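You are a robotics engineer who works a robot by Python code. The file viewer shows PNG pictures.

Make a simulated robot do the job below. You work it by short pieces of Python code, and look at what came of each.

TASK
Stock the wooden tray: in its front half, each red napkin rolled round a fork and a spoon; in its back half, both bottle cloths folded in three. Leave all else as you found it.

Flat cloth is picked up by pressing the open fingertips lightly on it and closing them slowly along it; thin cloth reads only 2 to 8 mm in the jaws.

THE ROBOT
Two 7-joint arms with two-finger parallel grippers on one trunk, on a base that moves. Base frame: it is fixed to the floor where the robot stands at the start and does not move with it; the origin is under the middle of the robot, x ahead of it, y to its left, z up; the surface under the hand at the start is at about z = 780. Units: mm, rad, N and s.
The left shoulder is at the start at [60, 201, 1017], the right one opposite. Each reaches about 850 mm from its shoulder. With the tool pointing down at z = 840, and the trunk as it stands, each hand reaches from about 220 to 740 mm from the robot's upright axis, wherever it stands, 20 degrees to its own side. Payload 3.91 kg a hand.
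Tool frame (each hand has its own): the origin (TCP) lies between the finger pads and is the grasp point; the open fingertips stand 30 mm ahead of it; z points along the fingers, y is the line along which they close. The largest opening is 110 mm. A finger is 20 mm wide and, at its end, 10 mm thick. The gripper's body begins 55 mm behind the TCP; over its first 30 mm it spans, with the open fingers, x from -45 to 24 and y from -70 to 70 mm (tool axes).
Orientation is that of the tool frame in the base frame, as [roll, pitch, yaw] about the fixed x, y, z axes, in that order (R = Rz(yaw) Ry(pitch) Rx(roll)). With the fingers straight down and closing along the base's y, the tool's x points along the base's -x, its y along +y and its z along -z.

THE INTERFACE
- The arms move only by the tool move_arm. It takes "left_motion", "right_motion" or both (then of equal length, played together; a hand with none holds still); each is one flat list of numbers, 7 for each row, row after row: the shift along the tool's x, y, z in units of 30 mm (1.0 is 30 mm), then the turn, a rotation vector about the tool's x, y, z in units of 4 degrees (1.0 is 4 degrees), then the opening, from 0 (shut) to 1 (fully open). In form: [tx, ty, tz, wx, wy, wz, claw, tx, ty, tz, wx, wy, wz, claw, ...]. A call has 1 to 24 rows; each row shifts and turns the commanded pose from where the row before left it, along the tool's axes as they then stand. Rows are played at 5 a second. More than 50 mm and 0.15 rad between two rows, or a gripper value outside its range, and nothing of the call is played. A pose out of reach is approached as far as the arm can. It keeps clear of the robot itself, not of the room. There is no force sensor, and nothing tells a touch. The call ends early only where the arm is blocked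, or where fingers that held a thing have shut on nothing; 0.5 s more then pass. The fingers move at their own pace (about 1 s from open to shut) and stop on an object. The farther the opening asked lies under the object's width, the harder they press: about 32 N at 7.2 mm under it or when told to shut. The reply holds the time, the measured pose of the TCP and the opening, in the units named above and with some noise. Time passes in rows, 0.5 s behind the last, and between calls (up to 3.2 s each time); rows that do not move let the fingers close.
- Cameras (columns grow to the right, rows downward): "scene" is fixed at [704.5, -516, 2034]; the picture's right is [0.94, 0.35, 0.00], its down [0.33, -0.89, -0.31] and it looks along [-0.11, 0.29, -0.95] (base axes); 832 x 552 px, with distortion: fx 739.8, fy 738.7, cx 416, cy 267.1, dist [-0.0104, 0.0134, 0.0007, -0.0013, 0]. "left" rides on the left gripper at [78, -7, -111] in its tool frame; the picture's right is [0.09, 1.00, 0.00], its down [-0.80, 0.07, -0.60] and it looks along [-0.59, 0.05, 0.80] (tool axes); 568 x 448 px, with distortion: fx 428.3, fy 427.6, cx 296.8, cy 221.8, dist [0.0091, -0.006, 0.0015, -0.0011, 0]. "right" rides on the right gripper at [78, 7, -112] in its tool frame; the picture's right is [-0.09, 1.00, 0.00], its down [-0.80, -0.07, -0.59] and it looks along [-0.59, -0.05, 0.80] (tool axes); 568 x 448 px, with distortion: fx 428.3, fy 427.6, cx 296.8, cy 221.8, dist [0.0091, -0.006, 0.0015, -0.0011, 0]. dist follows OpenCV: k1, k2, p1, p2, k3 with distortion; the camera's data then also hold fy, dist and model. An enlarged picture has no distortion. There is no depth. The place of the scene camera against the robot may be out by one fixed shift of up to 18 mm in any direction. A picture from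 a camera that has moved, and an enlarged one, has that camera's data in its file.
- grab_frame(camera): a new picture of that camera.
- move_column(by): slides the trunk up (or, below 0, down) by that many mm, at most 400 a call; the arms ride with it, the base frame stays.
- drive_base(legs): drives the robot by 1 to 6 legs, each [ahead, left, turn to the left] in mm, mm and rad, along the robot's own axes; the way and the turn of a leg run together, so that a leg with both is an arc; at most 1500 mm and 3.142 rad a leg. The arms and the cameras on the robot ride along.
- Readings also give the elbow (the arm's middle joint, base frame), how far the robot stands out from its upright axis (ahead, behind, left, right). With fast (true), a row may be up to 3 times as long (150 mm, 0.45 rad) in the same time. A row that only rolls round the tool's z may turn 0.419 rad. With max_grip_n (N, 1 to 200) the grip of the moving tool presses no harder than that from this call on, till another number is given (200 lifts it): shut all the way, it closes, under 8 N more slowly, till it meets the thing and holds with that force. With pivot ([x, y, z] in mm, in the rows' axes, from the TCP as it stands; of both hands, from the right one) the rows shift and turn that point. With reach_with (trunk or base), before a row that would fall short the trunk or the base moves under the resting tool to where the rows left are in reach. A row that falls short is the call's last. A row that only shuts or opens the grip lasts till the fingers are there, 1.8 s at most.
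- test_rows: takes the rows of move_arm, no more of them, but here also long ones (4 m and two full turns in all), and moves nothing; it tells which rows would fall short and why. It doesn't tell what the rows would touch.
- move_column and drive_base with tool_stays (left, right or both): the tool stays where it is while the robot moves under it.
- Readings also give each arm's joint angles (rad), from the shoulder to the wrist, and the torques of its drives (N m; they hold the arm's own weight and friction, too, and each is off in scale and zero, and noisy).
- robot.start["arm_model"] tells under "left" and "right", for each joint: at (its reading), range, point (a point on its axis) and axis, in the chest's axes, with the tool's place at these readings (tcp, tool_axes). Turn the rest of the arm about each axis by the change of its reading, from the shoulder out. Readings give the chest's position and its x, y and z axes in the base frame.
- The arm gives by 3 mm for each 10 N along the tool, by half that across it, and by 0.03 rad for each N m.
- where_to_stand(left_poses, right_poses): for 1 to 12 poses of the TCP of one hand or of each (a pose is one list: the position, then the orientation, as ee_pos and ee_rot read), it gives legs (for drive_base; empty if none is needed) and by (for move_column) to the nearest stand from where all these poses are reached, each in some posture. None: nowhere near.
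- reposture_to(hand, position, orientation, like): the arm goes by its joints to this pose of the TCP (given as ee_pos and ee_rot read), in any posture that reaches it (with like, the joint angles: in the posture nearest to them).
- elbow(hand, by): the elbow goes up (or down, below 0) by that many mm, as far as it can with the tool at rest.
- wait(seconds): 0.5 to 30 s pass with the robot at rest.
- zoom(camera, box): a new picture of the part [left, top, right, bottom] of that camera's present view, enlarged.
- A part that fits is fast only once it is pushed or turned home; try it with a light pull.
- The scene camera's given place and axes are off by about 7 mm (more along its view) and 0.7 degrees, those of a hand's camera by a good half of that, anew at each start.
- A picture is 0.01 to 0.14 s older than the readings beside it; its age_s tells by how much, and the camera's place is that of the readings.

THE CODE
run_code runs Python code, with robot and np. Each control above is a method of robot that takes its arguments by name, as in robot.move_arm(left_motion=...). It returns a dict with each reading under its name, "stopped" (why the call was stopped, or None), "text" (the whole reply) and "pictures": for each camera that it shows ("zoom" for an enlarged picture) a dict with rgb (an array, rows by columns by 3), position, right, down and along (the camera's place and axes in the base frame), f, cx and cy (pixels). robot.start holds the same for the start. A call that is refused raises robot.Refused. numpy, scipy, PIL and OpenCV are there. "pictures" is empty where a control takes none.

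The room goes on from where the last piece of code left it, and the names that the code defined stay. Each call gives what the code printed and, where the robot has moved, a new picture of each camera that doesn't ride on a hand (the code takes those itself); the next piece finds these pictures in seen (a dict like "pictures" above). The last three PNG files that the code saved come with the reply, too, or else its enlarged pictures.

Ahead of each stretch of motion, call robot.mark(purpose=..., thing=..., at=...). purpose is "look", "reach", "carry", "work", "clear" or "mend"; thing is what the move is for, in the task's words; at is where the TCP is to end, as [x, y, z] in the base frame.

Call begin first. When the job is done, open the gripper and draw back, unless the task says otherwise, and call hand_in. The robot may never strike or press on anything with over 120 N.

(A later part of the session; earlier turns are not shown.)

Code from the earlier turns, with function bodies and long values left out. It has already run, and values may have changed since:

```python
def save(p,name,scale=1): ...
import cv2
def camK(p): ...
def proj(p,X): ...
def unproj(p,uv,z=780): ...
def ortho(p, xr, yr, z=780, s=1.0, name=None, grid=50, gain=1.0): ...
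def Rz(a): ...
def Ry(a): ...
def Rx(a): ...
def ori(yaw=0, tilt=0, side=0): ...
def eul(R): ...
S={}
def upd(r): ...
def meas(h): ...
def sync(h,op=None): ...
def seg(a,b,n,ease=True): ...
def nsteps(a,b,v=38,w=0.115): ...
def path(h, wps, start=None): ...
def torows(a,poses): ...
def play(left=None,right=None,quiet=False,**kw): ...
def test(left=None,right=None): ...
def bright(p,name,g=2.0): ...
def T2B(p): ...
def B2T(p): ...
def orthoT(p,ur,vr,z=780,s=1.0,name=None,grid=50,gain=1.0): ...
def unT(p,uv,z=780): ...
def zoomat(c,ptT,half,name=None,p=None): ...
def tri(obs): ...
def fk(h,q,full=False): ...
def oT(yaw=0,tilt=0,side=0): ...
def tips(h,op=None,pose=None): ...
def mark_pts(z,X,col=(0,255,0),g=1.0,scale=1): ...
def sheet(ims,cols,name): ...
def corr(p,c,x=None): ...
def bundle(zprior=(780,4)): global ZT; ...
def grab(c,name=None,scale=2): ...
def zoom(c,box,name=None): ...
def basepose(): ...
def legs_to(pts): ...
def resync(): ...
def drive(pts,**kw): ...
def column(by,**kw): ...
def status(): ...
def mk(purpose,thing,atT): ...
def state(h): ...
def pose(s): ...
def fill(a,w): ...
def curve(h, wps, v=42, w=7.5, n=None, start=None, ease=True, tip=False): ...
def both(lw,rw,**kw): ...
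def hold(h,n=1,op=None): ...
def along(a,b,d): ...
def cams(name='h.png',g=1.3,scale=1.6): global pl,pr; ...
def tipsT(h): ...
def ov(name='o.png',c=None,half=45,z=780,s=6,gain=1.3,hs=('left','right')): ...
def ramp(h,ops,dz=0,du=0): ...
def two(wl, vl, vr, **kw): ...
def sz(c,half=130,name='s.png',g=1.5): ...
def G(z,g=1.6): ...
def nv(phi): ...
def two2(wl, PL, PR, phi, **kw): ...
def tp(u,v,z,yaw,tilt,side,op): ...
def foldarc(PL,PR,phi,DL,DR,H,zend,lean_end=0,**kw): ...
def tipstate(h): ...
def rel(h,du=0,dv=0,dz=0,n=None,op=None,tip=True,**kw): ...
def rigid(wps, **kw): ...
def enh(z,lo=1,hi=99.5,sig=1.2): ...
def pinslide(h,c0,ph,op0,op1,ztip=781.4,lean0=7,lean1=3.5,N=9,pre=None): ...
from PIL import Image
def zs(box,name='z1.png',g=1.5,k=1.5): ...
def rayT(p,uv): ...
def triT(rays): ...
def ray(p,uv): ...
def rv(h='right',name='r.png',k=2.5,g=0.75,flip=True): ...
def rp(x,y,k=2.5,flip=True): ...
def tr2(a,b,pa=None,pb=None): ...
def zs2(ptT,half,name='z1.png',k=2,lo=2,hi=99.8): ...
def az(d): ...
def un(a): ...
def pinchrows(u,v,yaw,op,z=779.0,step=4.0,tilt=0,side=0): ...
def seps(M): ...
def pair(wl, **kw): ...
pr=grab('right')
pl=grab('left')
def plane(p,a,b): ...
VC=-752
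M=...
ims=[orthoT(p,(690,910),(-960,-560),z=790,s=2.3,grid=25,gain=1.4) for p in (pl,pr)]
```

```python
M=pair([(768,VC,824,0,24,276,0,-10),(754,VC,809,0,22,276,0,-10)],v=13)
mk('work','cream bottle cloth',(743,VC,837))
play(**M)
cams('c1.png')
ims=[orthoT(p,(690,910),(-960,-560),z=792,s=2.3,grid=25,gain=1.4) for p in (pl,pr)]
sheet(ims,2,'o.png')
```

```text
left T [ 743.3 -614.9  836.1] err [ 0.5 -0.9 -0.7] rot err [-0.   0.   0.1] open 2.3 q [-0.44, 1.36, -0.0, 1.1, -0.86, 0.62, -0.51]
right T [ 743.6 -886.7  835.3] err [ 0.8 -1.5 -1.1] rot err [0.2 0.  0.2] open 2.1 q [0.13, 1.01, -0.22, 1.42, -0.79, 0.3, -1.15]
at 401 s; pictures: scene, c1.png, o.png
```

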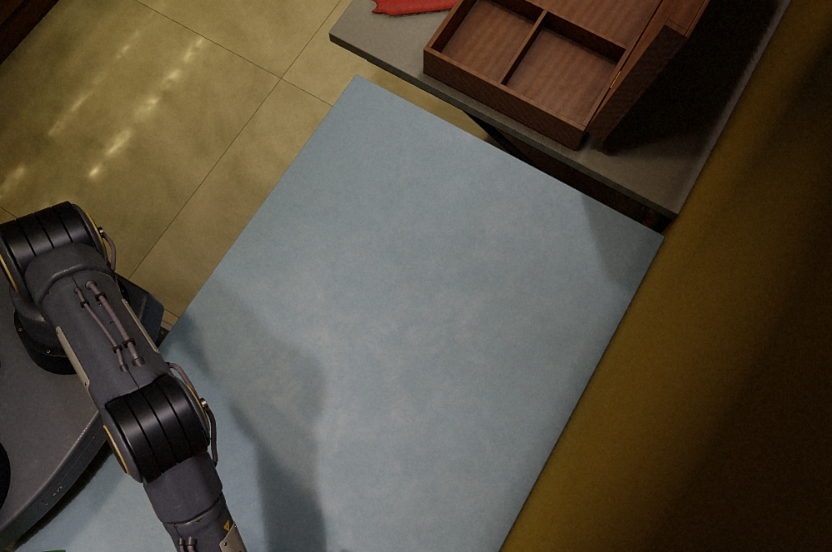

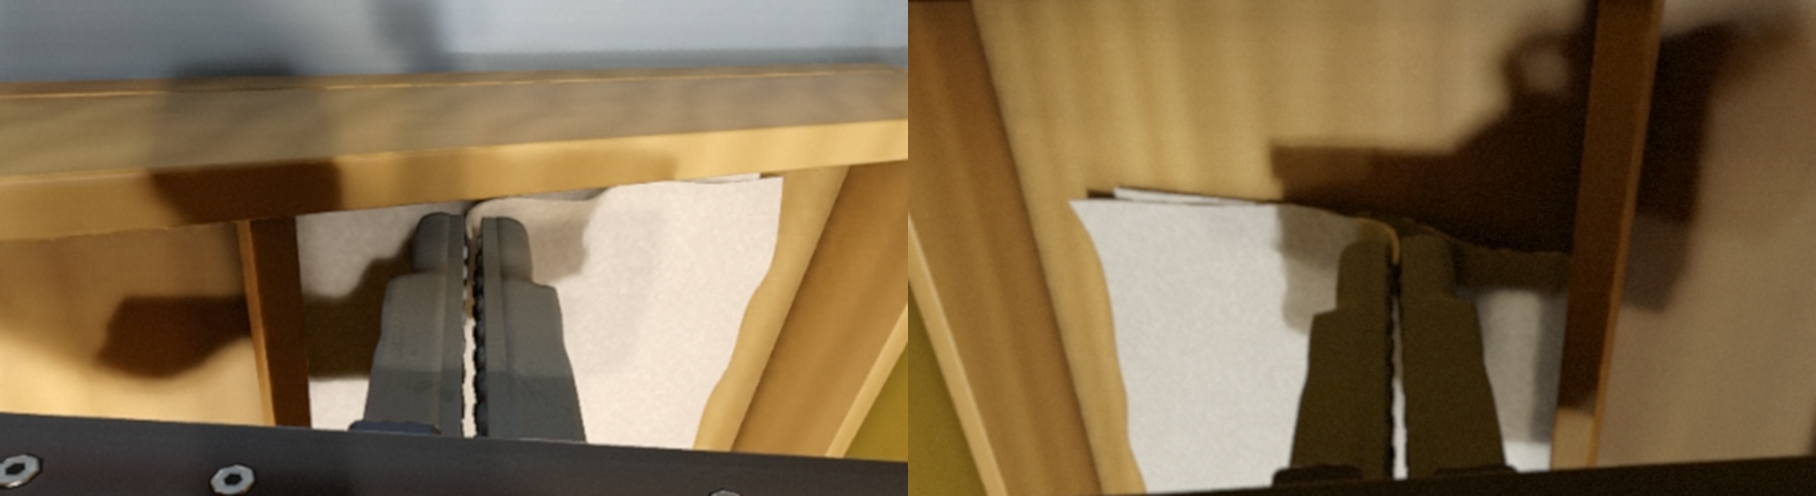

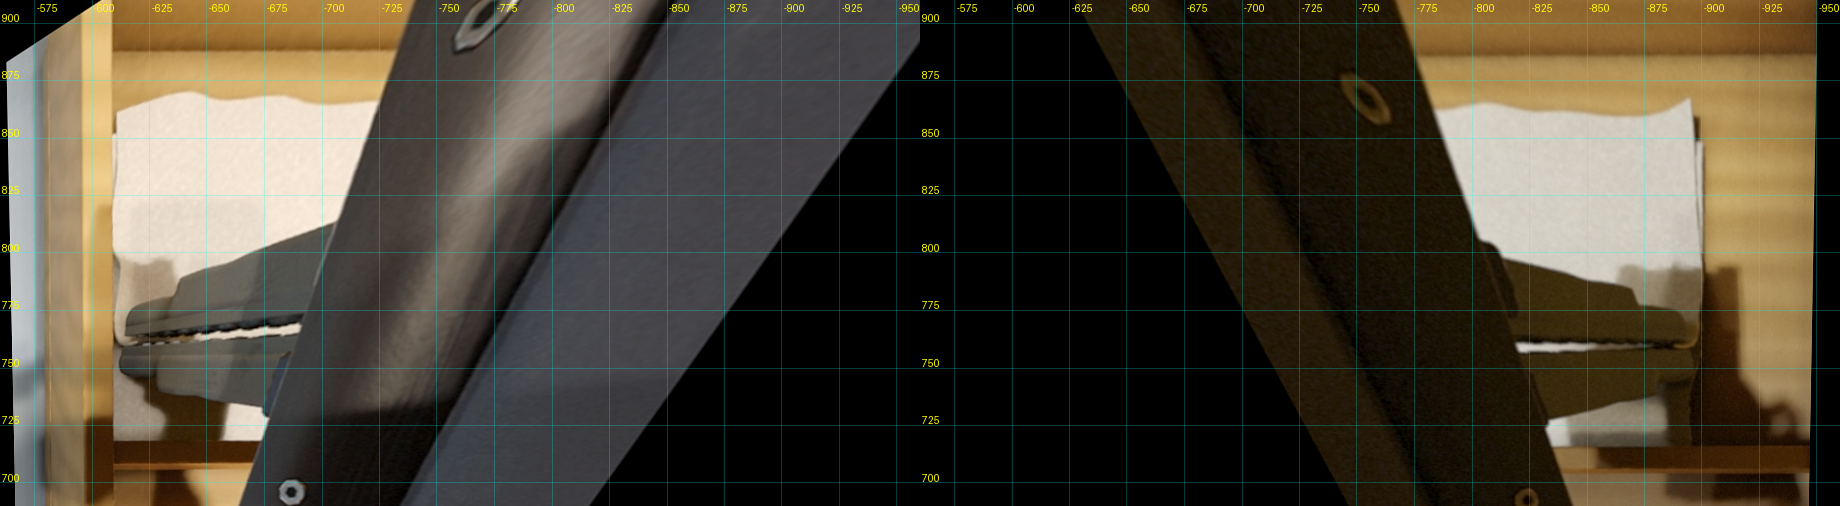

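```python
M=pair([(746,VC,809,0,20,276,0,-10)],n=2)
for h in M:
    M[h]+=[[M[h][-1][0],M[h][-1][1],o] for o in (10,20,20)]
mk('work','cream bottle cloth',(736,VC,837))
play(**M,quiet=True)
M=pair([(745,VC,826,0,20,276,22,-10),(744,VC+2,870,0,17,276,34,-10),(735,VC+6,965,0,12,276,42,-10)],v=24)
mk('clear','cream bottle cloth',(729,VC+6,994))
play(**M)
cams('c1.png')
ims=[orthoT(p,(690,910),(-960,-560),z=794,s=2.3,grid=25,gain=1.4) for p in (pl,pr)]
sheet(ims,2,'o.png')
```

```text
left T [ 728.5 -609.8  994.2] err [-0.2 -1.8 -0.1] rot err [ 0. -0.  0.] open 40.6 q [-0.41, 1.12, 0.21, 1.02, -0.68, 1.09, -0.77]
right T [ 729.3 -880.4  993. ] err [ 0.5 -1.5 -0.9] rot err [ 0.2 -0.2  0.3] open 41.3 q [0.12, 0.72, -0.01, 1.35, -0.63, 0.86, -1.38]
at 405 s; pictures: scene, c1.png, o.png
```

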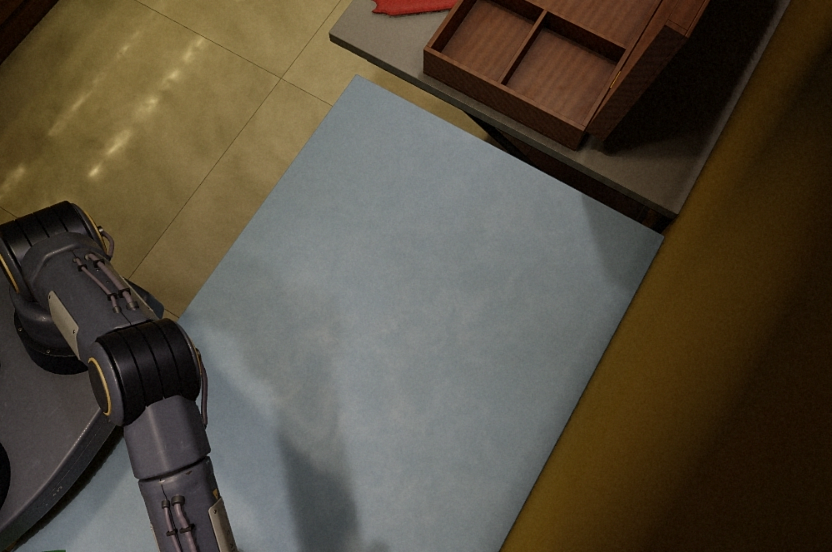

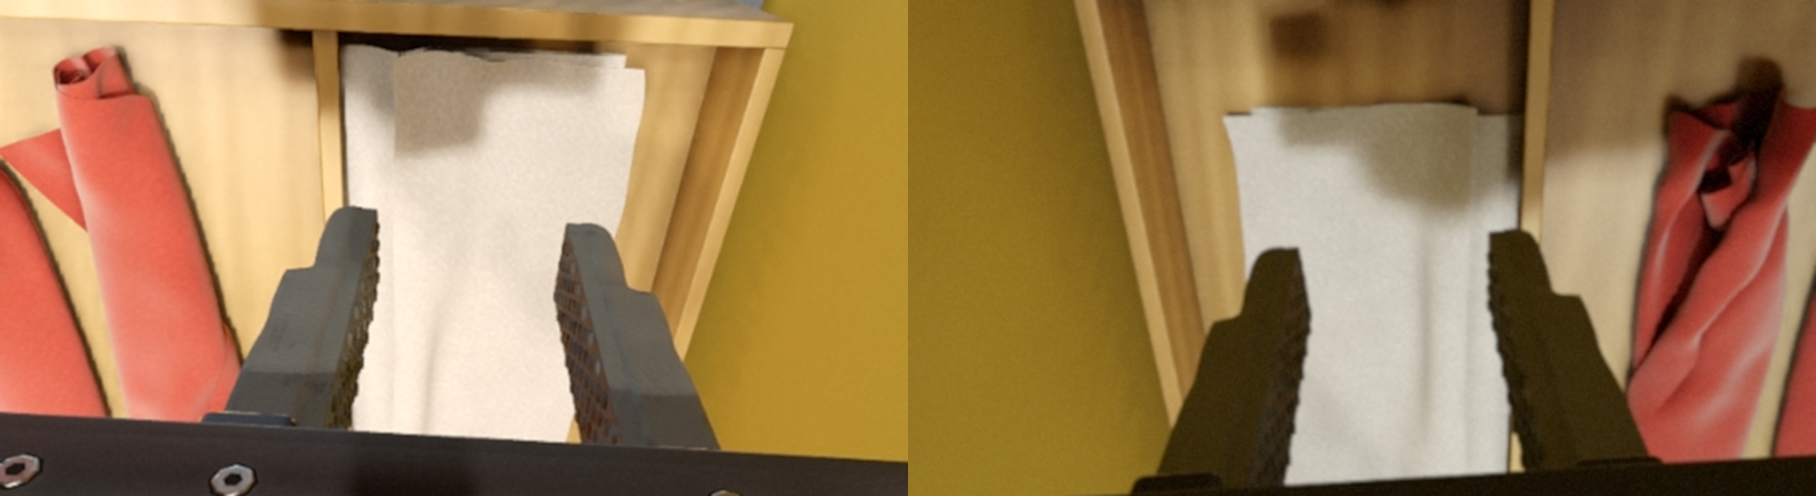

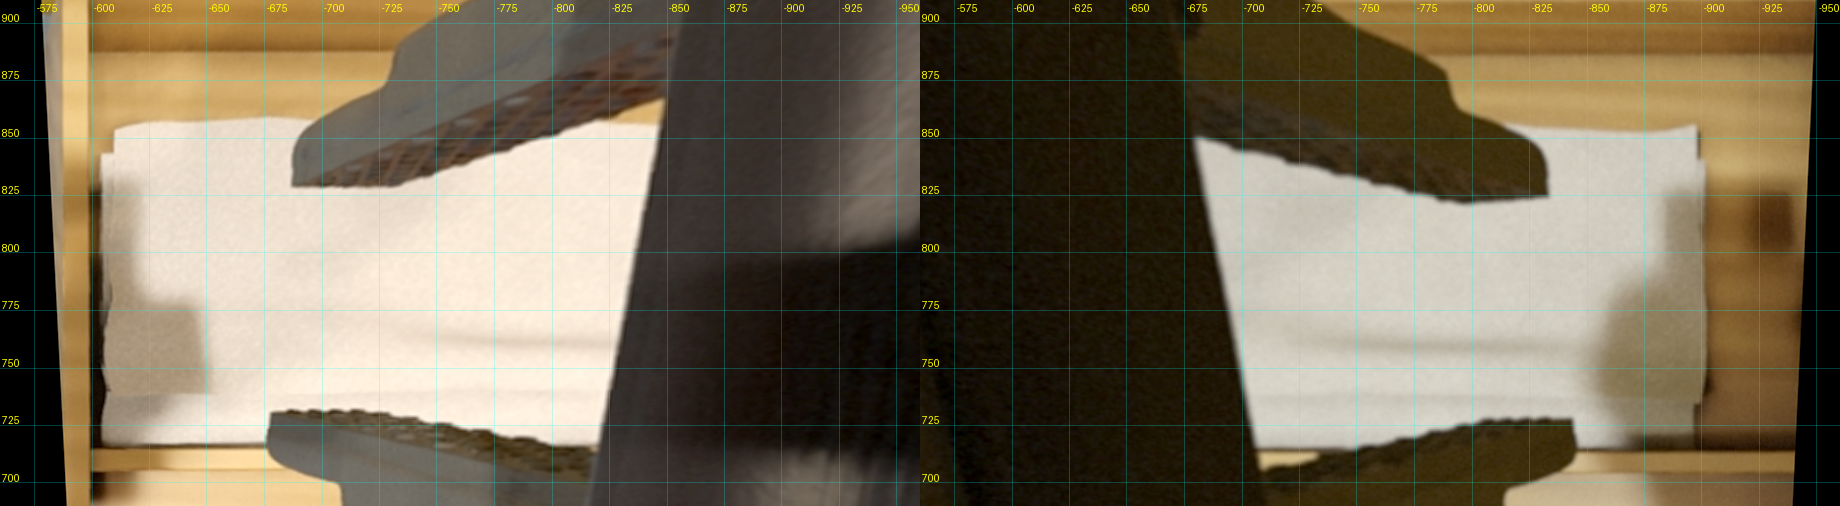

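```python
def zh(h,box,name,k=2.5,lo=1,hi=99.7):
    p=zoom(h,box,name); g=cv2.GaussianBlur(p['rgb'].astype(float),(0,0),0.7); y=g.mean(2); a,b=np.percentile(y,[lo,hi])
    im=np.clip((g-a*.8)/(b*1.1-a*.8),0,1)
    Image.fromarray((255*im).astype(np.uint8)).resize((int(im.shape[1]*k),int(im.shape[0]*k)),Image.BICUBIC).save(name); return p
za=zh('left',[195,5,425,130],'za.png',k=2.6); zb=zh('right',[180,30,410,150],'zb.png',k=2.6)
```

```text
at 405 s; pictures: za.png, zb.png
```

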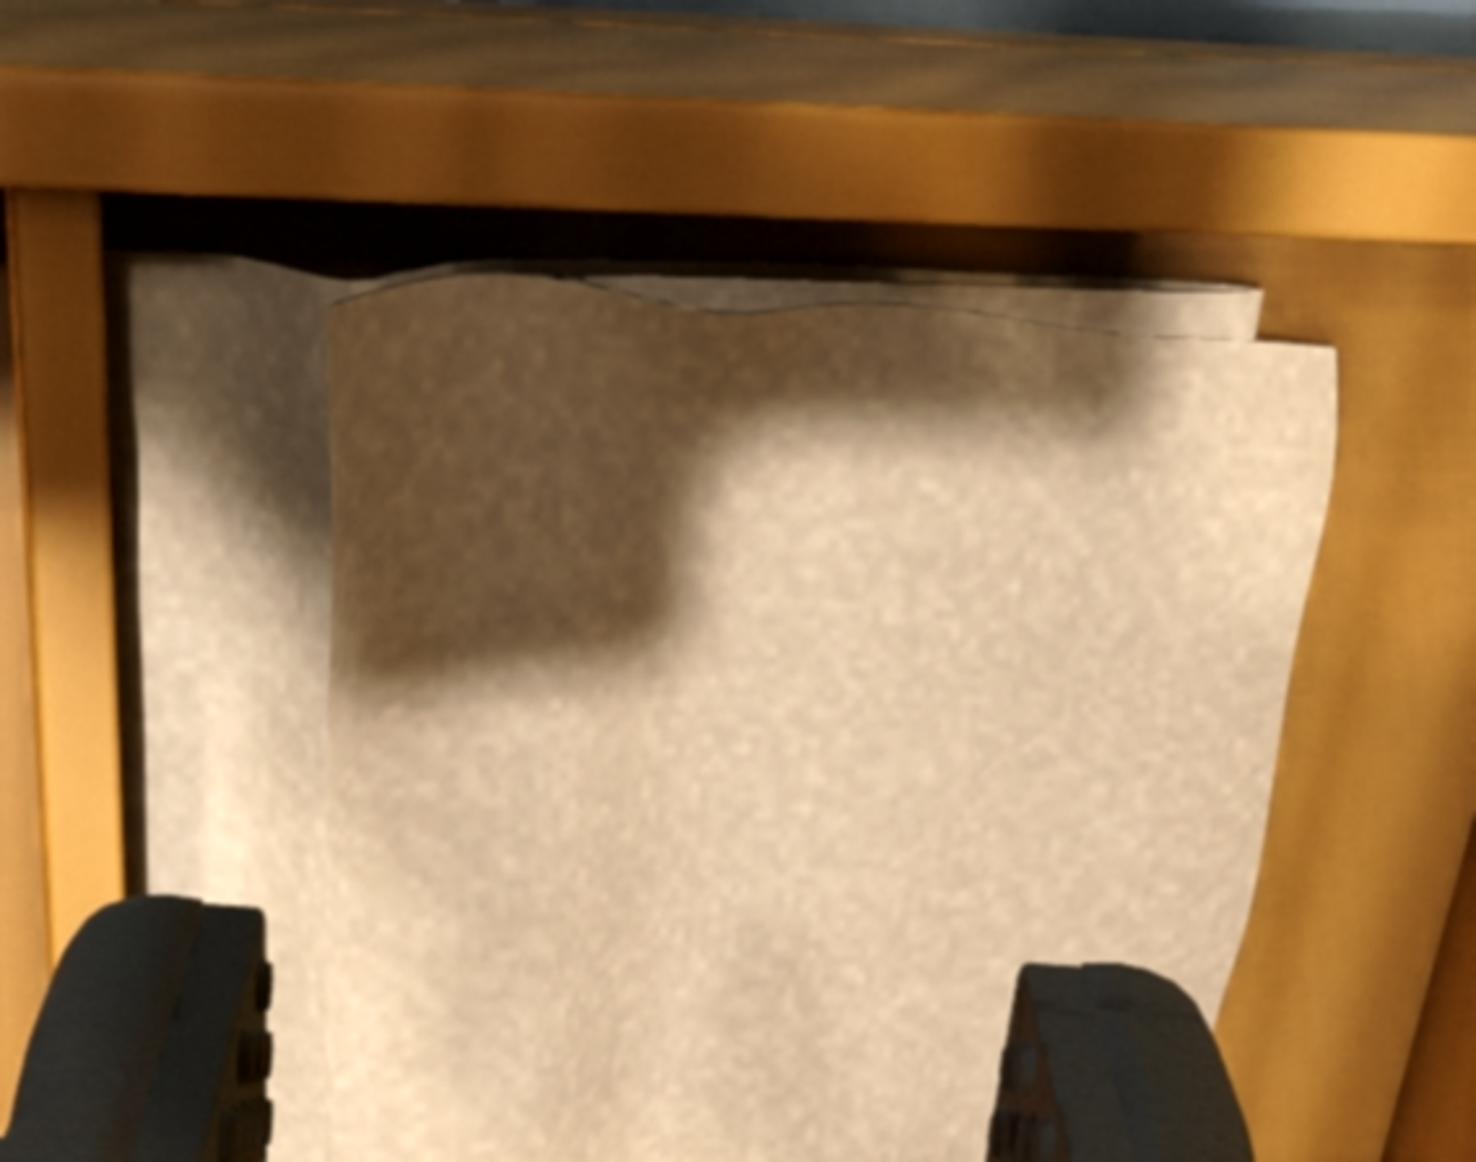

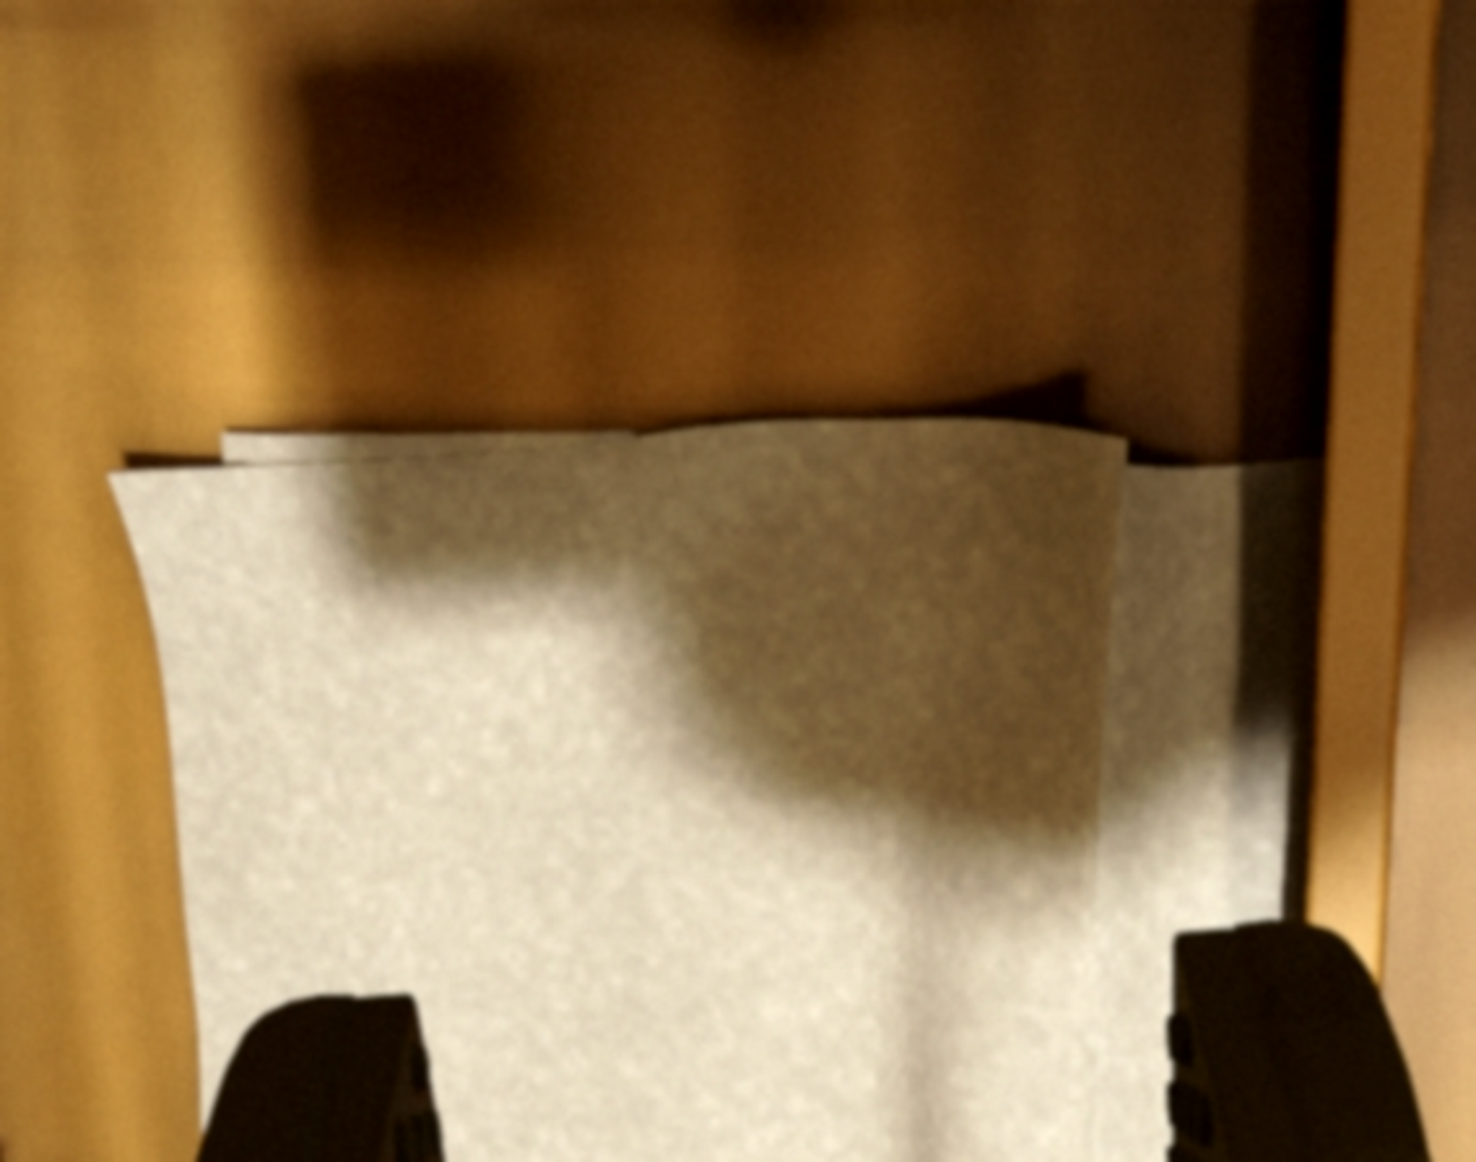

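```python
mk('reach','green bottle cloth',(595,-745,994))
drive([(-15,-548,0)])
print(tipstate('left'),tipstate('right'))
M=both([(370,-640,945,-75,0,4,42)],[(425,-850,945,90,-14,-4,42)],tip=True,v=34)
print(seps(M),test(**M))
```

```text
base [ -16.4 -550.4    0.3] None [640.0, 290.0, 290.0, 420.0]
[ 591.8340962  -611.01938411  965.2690699   -90.61616226   -0.           12.12336603   42.        ] [ 589.48216445 -886.93738507  964.61561474   89.70427319   -9.7975783   -12.29525337   42.        ]
[272, 262, 253, 244, 236, 228, 220, 217] every row is in reach
at 407 s; pictures: scene
```

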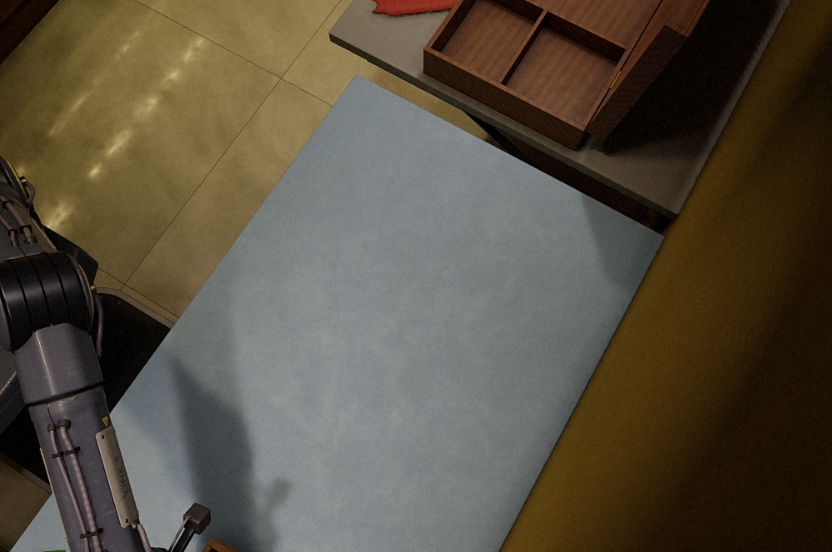

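```python
for q in ([0.44,0.25,0.22,2.06,-0.12,0.58,-1.75],[0.07,0.3,0.44,2.04,-0.27,0.73,-1.76],[0.12,0.72,-0.01,1.35,-0.63,0.86,-1.38],[0.66,0.7,0.5,1.76,0.41,0.95,-2.08],[-0.26,1.2,0.22,1.43,-0.77,0.81,-1.89],[0.04,1.3,0.14,1.03,-0.43,1.37,-1.23]):
    X,Rt,pts,ax=fk('right',q,True); print(X.round(),'elbow',pts[3].round())
print(B2T(S['right_elbow']))
cams('c1.png')
ims=[orthoT(p,(300,720),(-1000,-560),z=790,s=2,grid=25,gain=1.4) for p in (pl,pr)]
sheet(ims,2,'o.png')
```

```text
[ 413. -259. -104.] elbow [ 133. -346.  296.]
[391. -81. -51.] elbow [ 157. -318.  302.]
[ 596. -329. -119.] elbow [ 279. -313.  231.]
[ 455. -154. -111.] elbow [ 230. -415.  198.]
[ 492.   23. -274.] elbow [ 362. -167.  144.]
[ 515. -144. -289.] elbow [ 383. -244.   82.]
[ 265.82961958 -863.35138464 1346.        ]
at 407 s; pictures: c1.png, o.png
```

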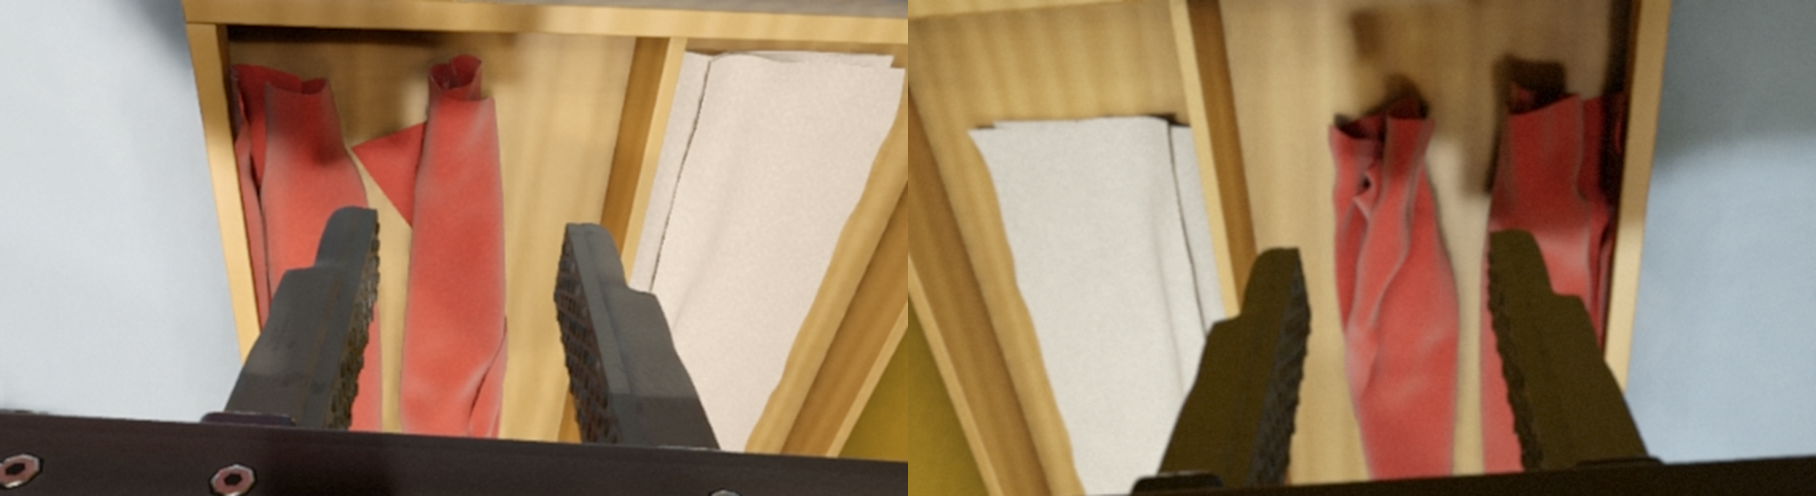

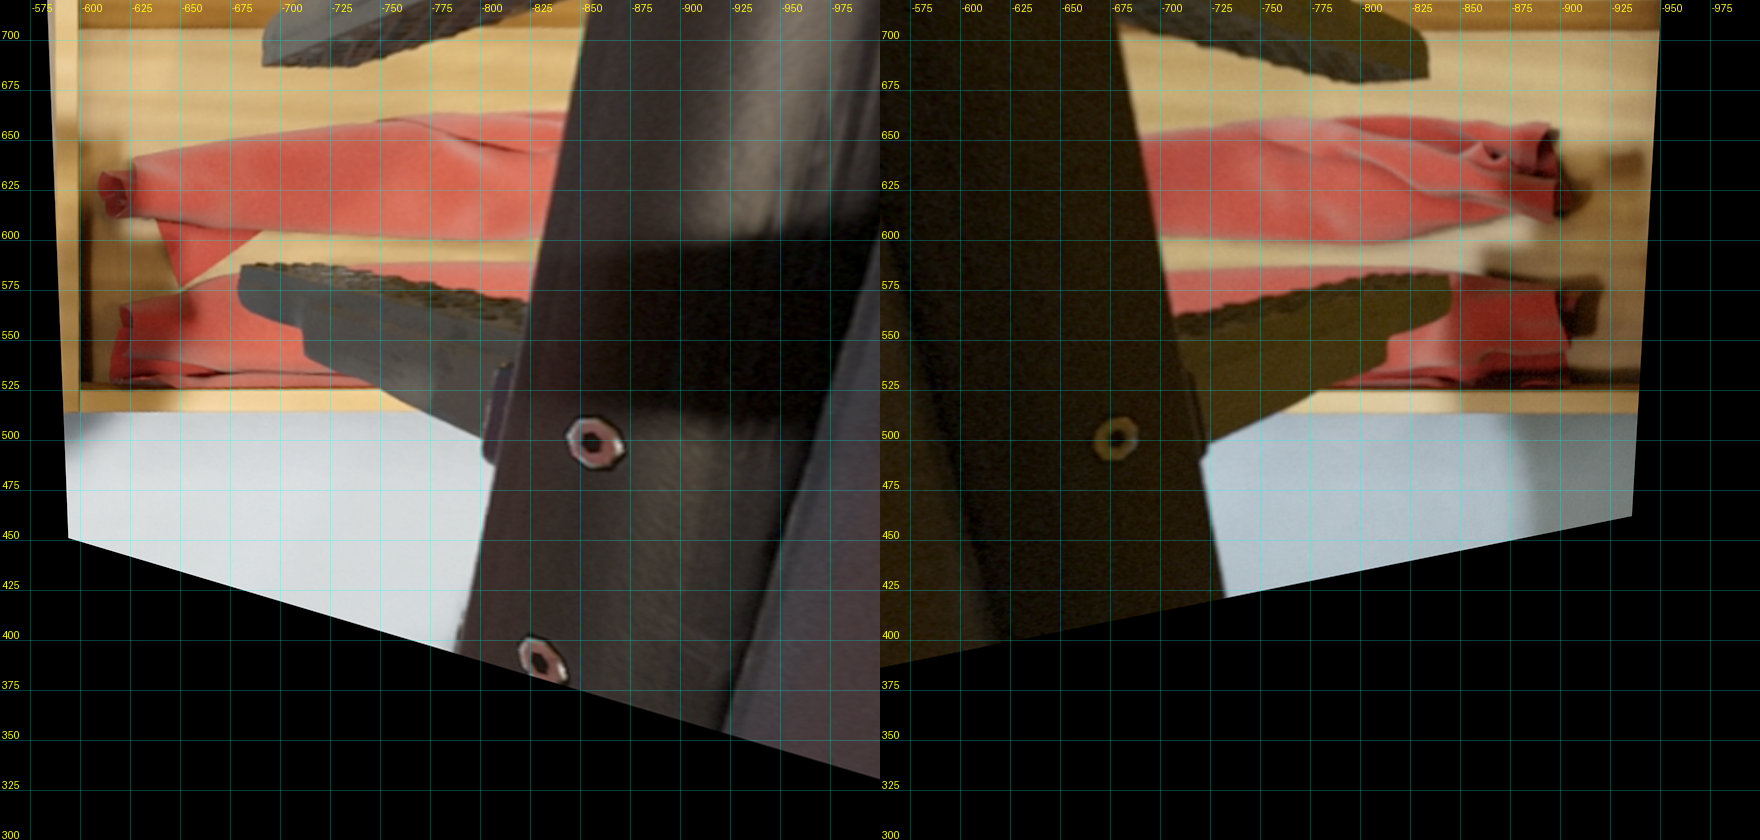

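```python
M=both([(355,-650,935,-80,0,0,42)],[(425,-818,935,90,-6,0,42)],tip=True,v=32)
print(seps(M),test(**M))
mk('reach','green bottle cloth',(390,-735,965))
play(**M)
print(S['stands out'],B2T(S['right_elbow']))
cams('c1.png')
ims=[orthoT(p,(240,520),(-1000,-640),z=785,s=2.7,grid=20,gain=1.6) for p in (pl,pr)]
sheet(ims,2,'o.png')
```

```text
[270, 256, 243, 231, 219, 207, 196, 186, 182] every row is in reach
left T [ 355.5 -650.5  964.9] err [ 0.5 -0.5 -0.1] rot err [0.2 0.  0.1] open 40.6 q [-0.62, 0.91, 0.22, 1.67, -0.55, 0.91, -0.21]
right T [ 425.7 -814.5  964.5] err [ 0.7  0.3 -0.3] rot err [-0.   0.1  0.1] open 41.3 q [0.03, 0.52, -0.03, 1.88, -0.62, 0.82, -1.18]
[500.0, 290.0, 300.0, 380.0] [ 212.85046477 -856.26554272 1390.        ]
at 409 s; pictures: scene, c1.png, o.png
```

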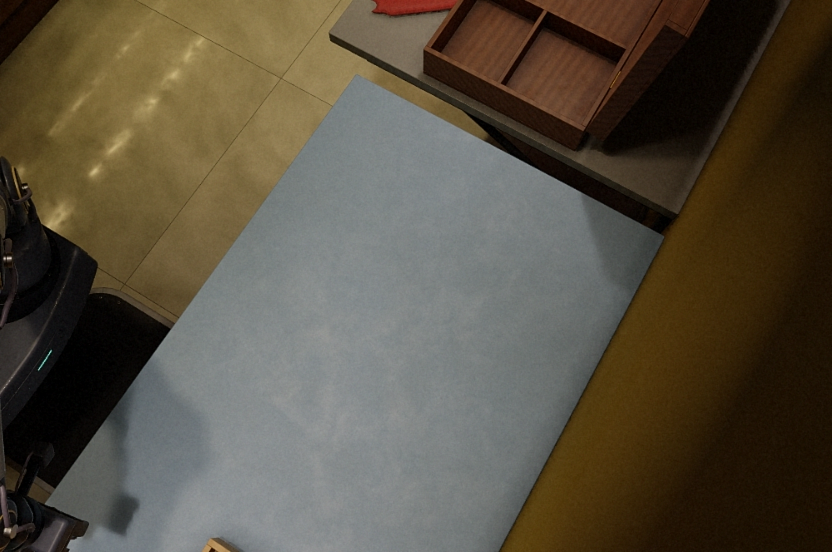

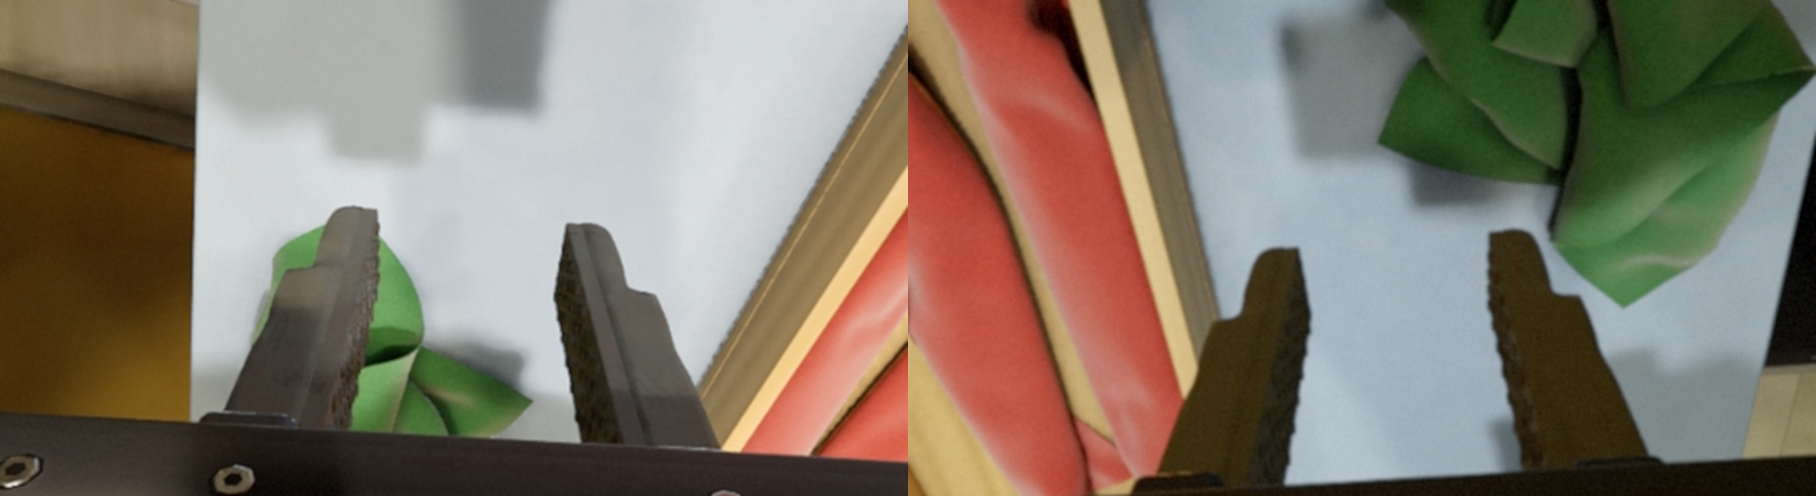

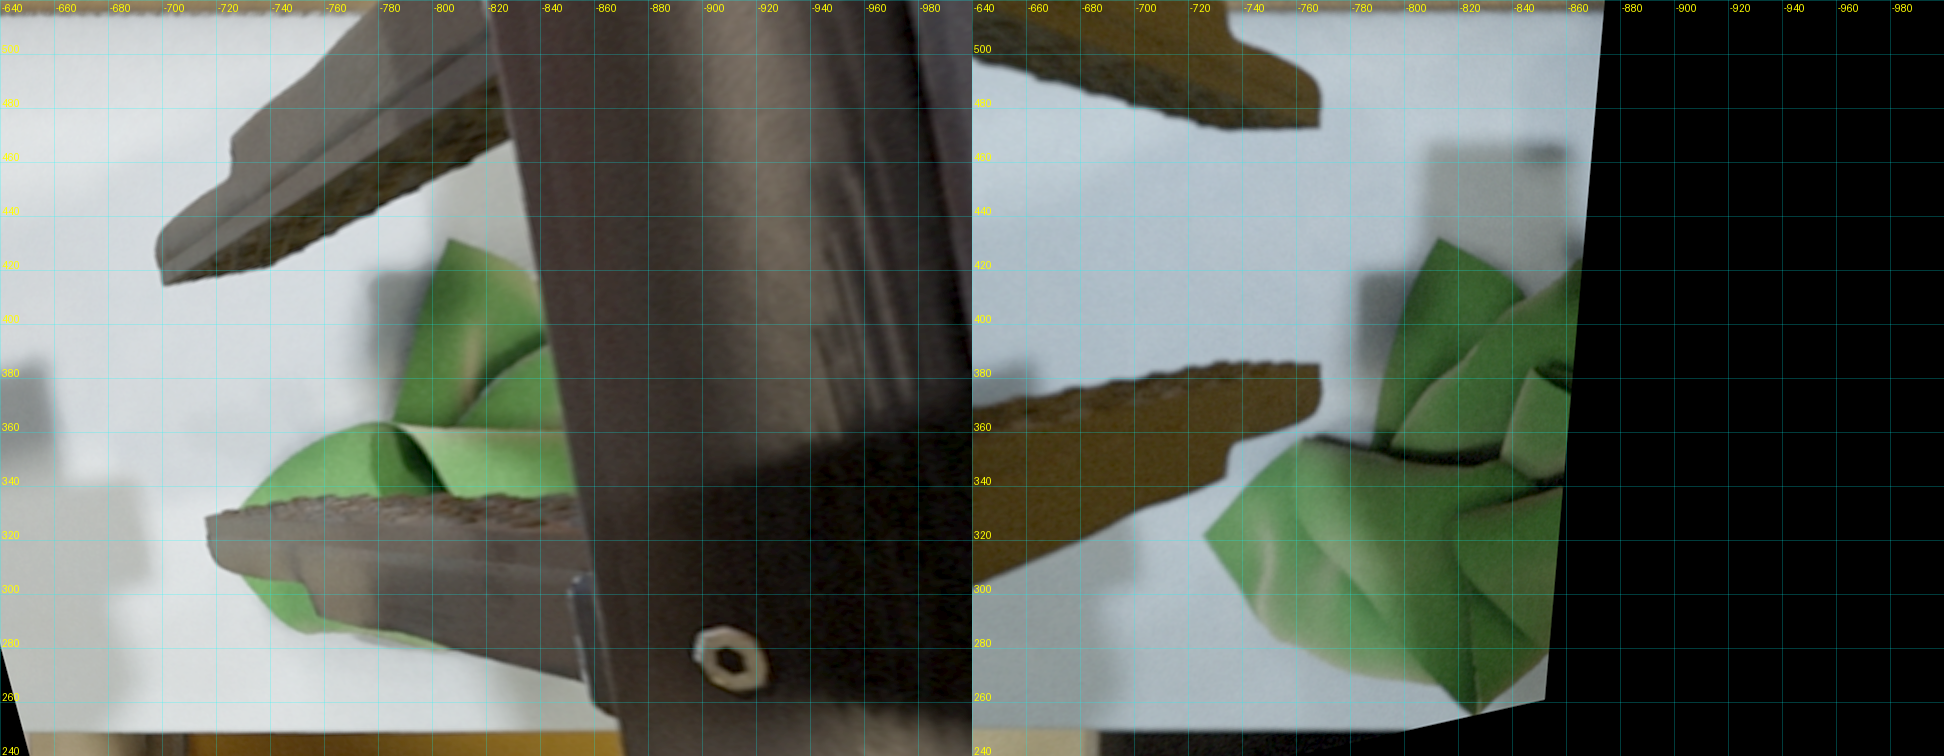

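```python
def zh(h,box,name,k=2.5,g=0.6,gain=1.3):
    p=zoom(h,box,name); im=np.clip(cv2.GaussianBlur(p['rgb'].astype(float),(0,0),0.7)/255*gain,0,1)**g
    Image.fromarray((255*im).astype(np.uint8)).resize((int(im.shape[1]*k),int(im.shape[0]*k)),Image.BICUBIC).save(name); return p
zb=zh('right',[280,0,568,210],'zb.png',k=2.6); za=zh('left',[140,125,350,285],'za.png',k=2.2,g=0.8,gain=1.0)
print(triT([rayT(pl,(531/1.6,402/1.6)),rayT(pr,((1379-908)/1.6,143/1.6))]))
```

```text
(array([ 432.0827734 , -811.05093998,  780.65875309]), [0.5406273591817841, 0.5406273591818197])
at 409 s; pictures: zb.png, za.png
```

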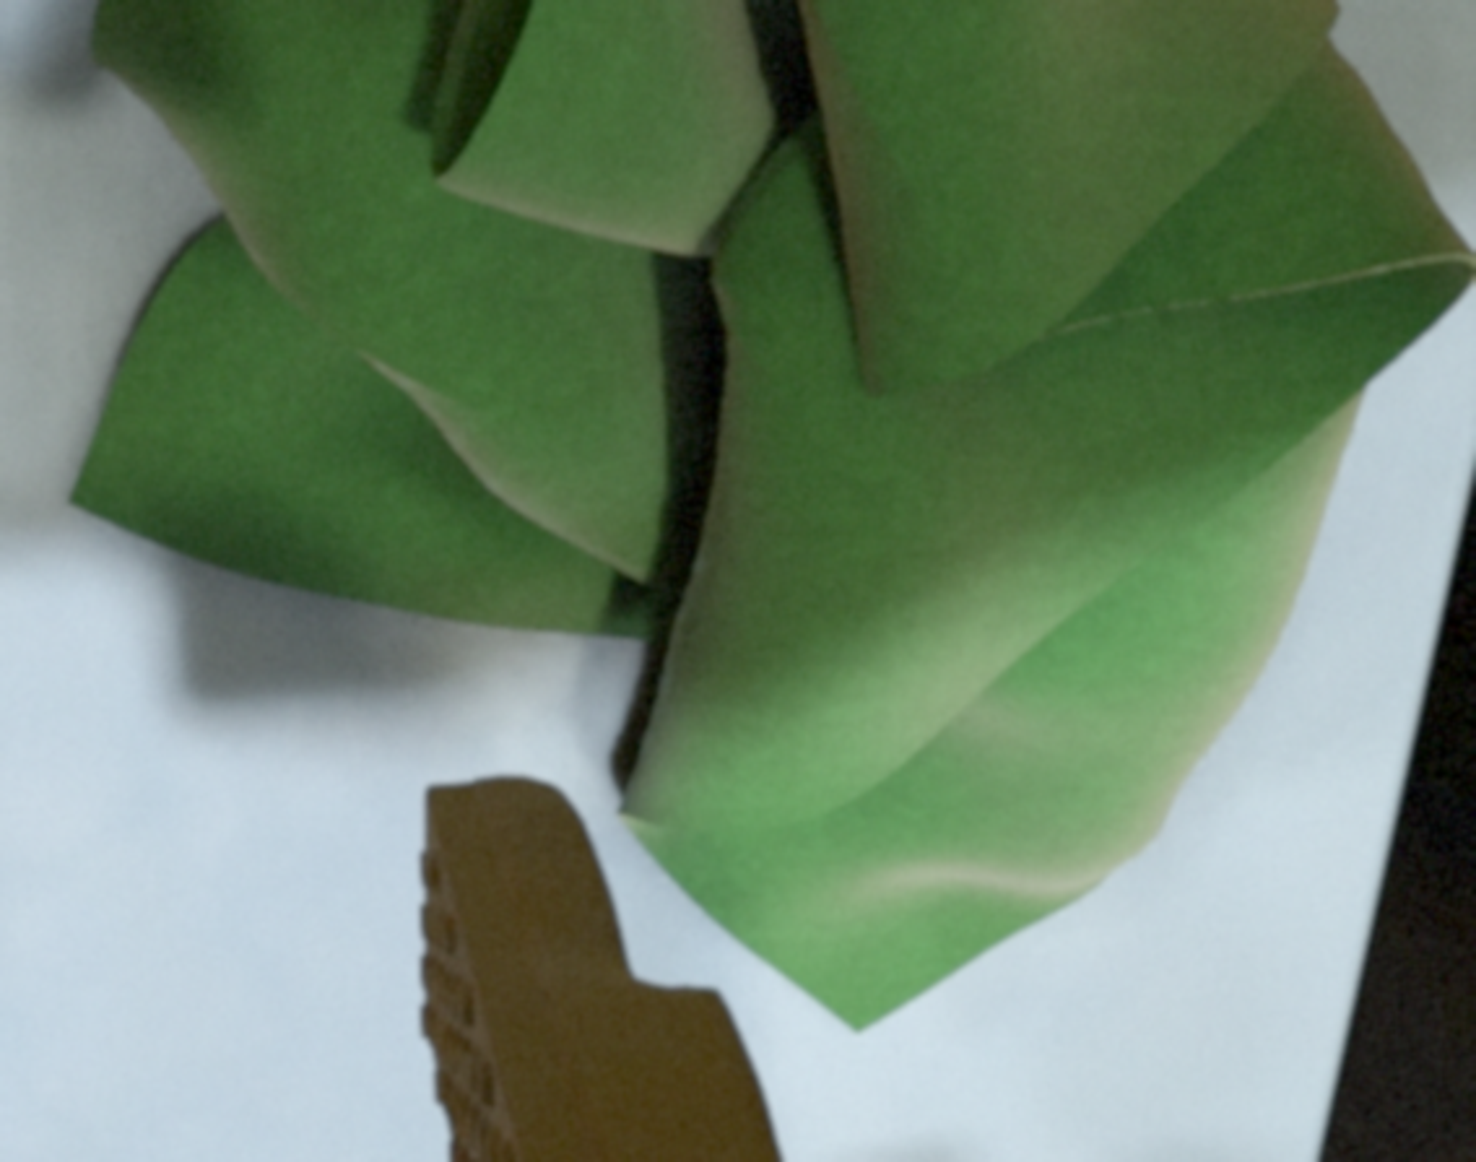

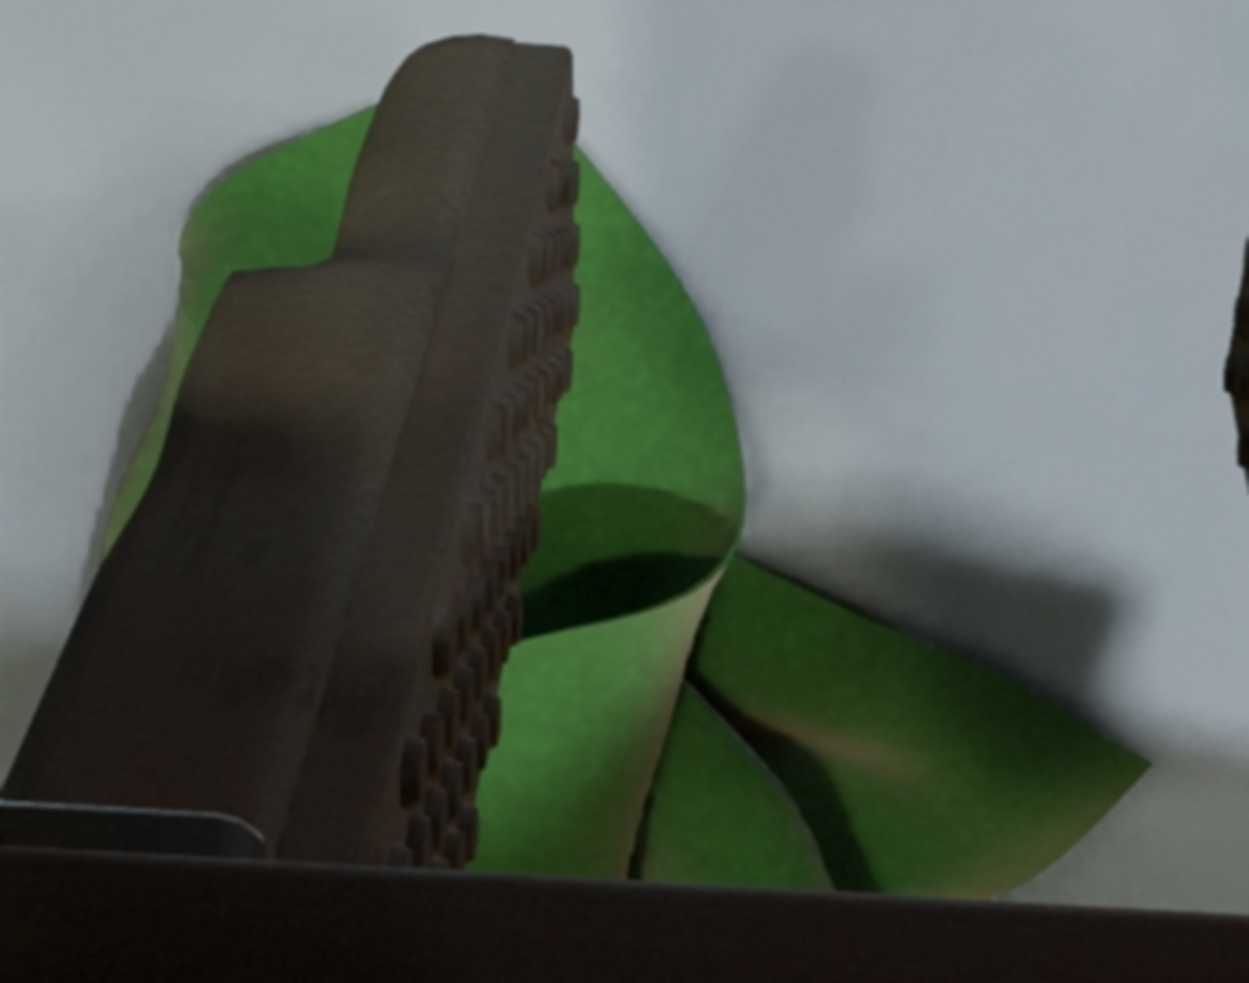

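```python
G1=unT(zb,np.array((858,1031))/2.6,781)[0]; e1=unT(zb,np.array((1075,900))/2.6,783)[0]; e2=unT(zb,np.array((700,908))/2.6,781)[0]
print(G1,az(e1-G1),az(e2-G1))
g1=G1[:2]+un(az(e1-G1))*28+un(az(e1-G1)+90)*9; y1=az(e1-G1)+90; print(g1,y1)
L=curve('left',[(g1[0]+8,g1[1]+22,860,y1-6,0,0,42),(g1[0],g1[1],808,y1,0,0,42)],tip=True,v=26)
print(test(left=L))
mk('reach','green bottle cloth',(g1[0],g1[1],810))
play(left=L)
ov('o.png',c={'left':g1,'right':g1},half=55,z=782,s=6)
cams('c1.png')
```

```text
[ 320.29172156 -722.87051512  781.        ] -145.0759413121333 -41.83113382826057
[ 302.48660981 -746.27944495] -55.075941312133295
every row is in reach
left T [ 302.8 -747.3  838. ] err [ 0.3 -1.   0. ] rot err [0.2 0.1 0.3] open 40.6 q [-0.89, 1.31, 0.07, 1.48, -0.45, 0.69, 0.36]
right T [ 425.8 -814.5  964.6] err [ 0.8  0.3 -0.2] rot err [-0.   0.1  0.1] open 41.3 q [0.03, 0.52, -0.03, 1.88, -0.62, 0.82, -1.18]
at 411 s; pictures: scene, o.png, c1.png
```

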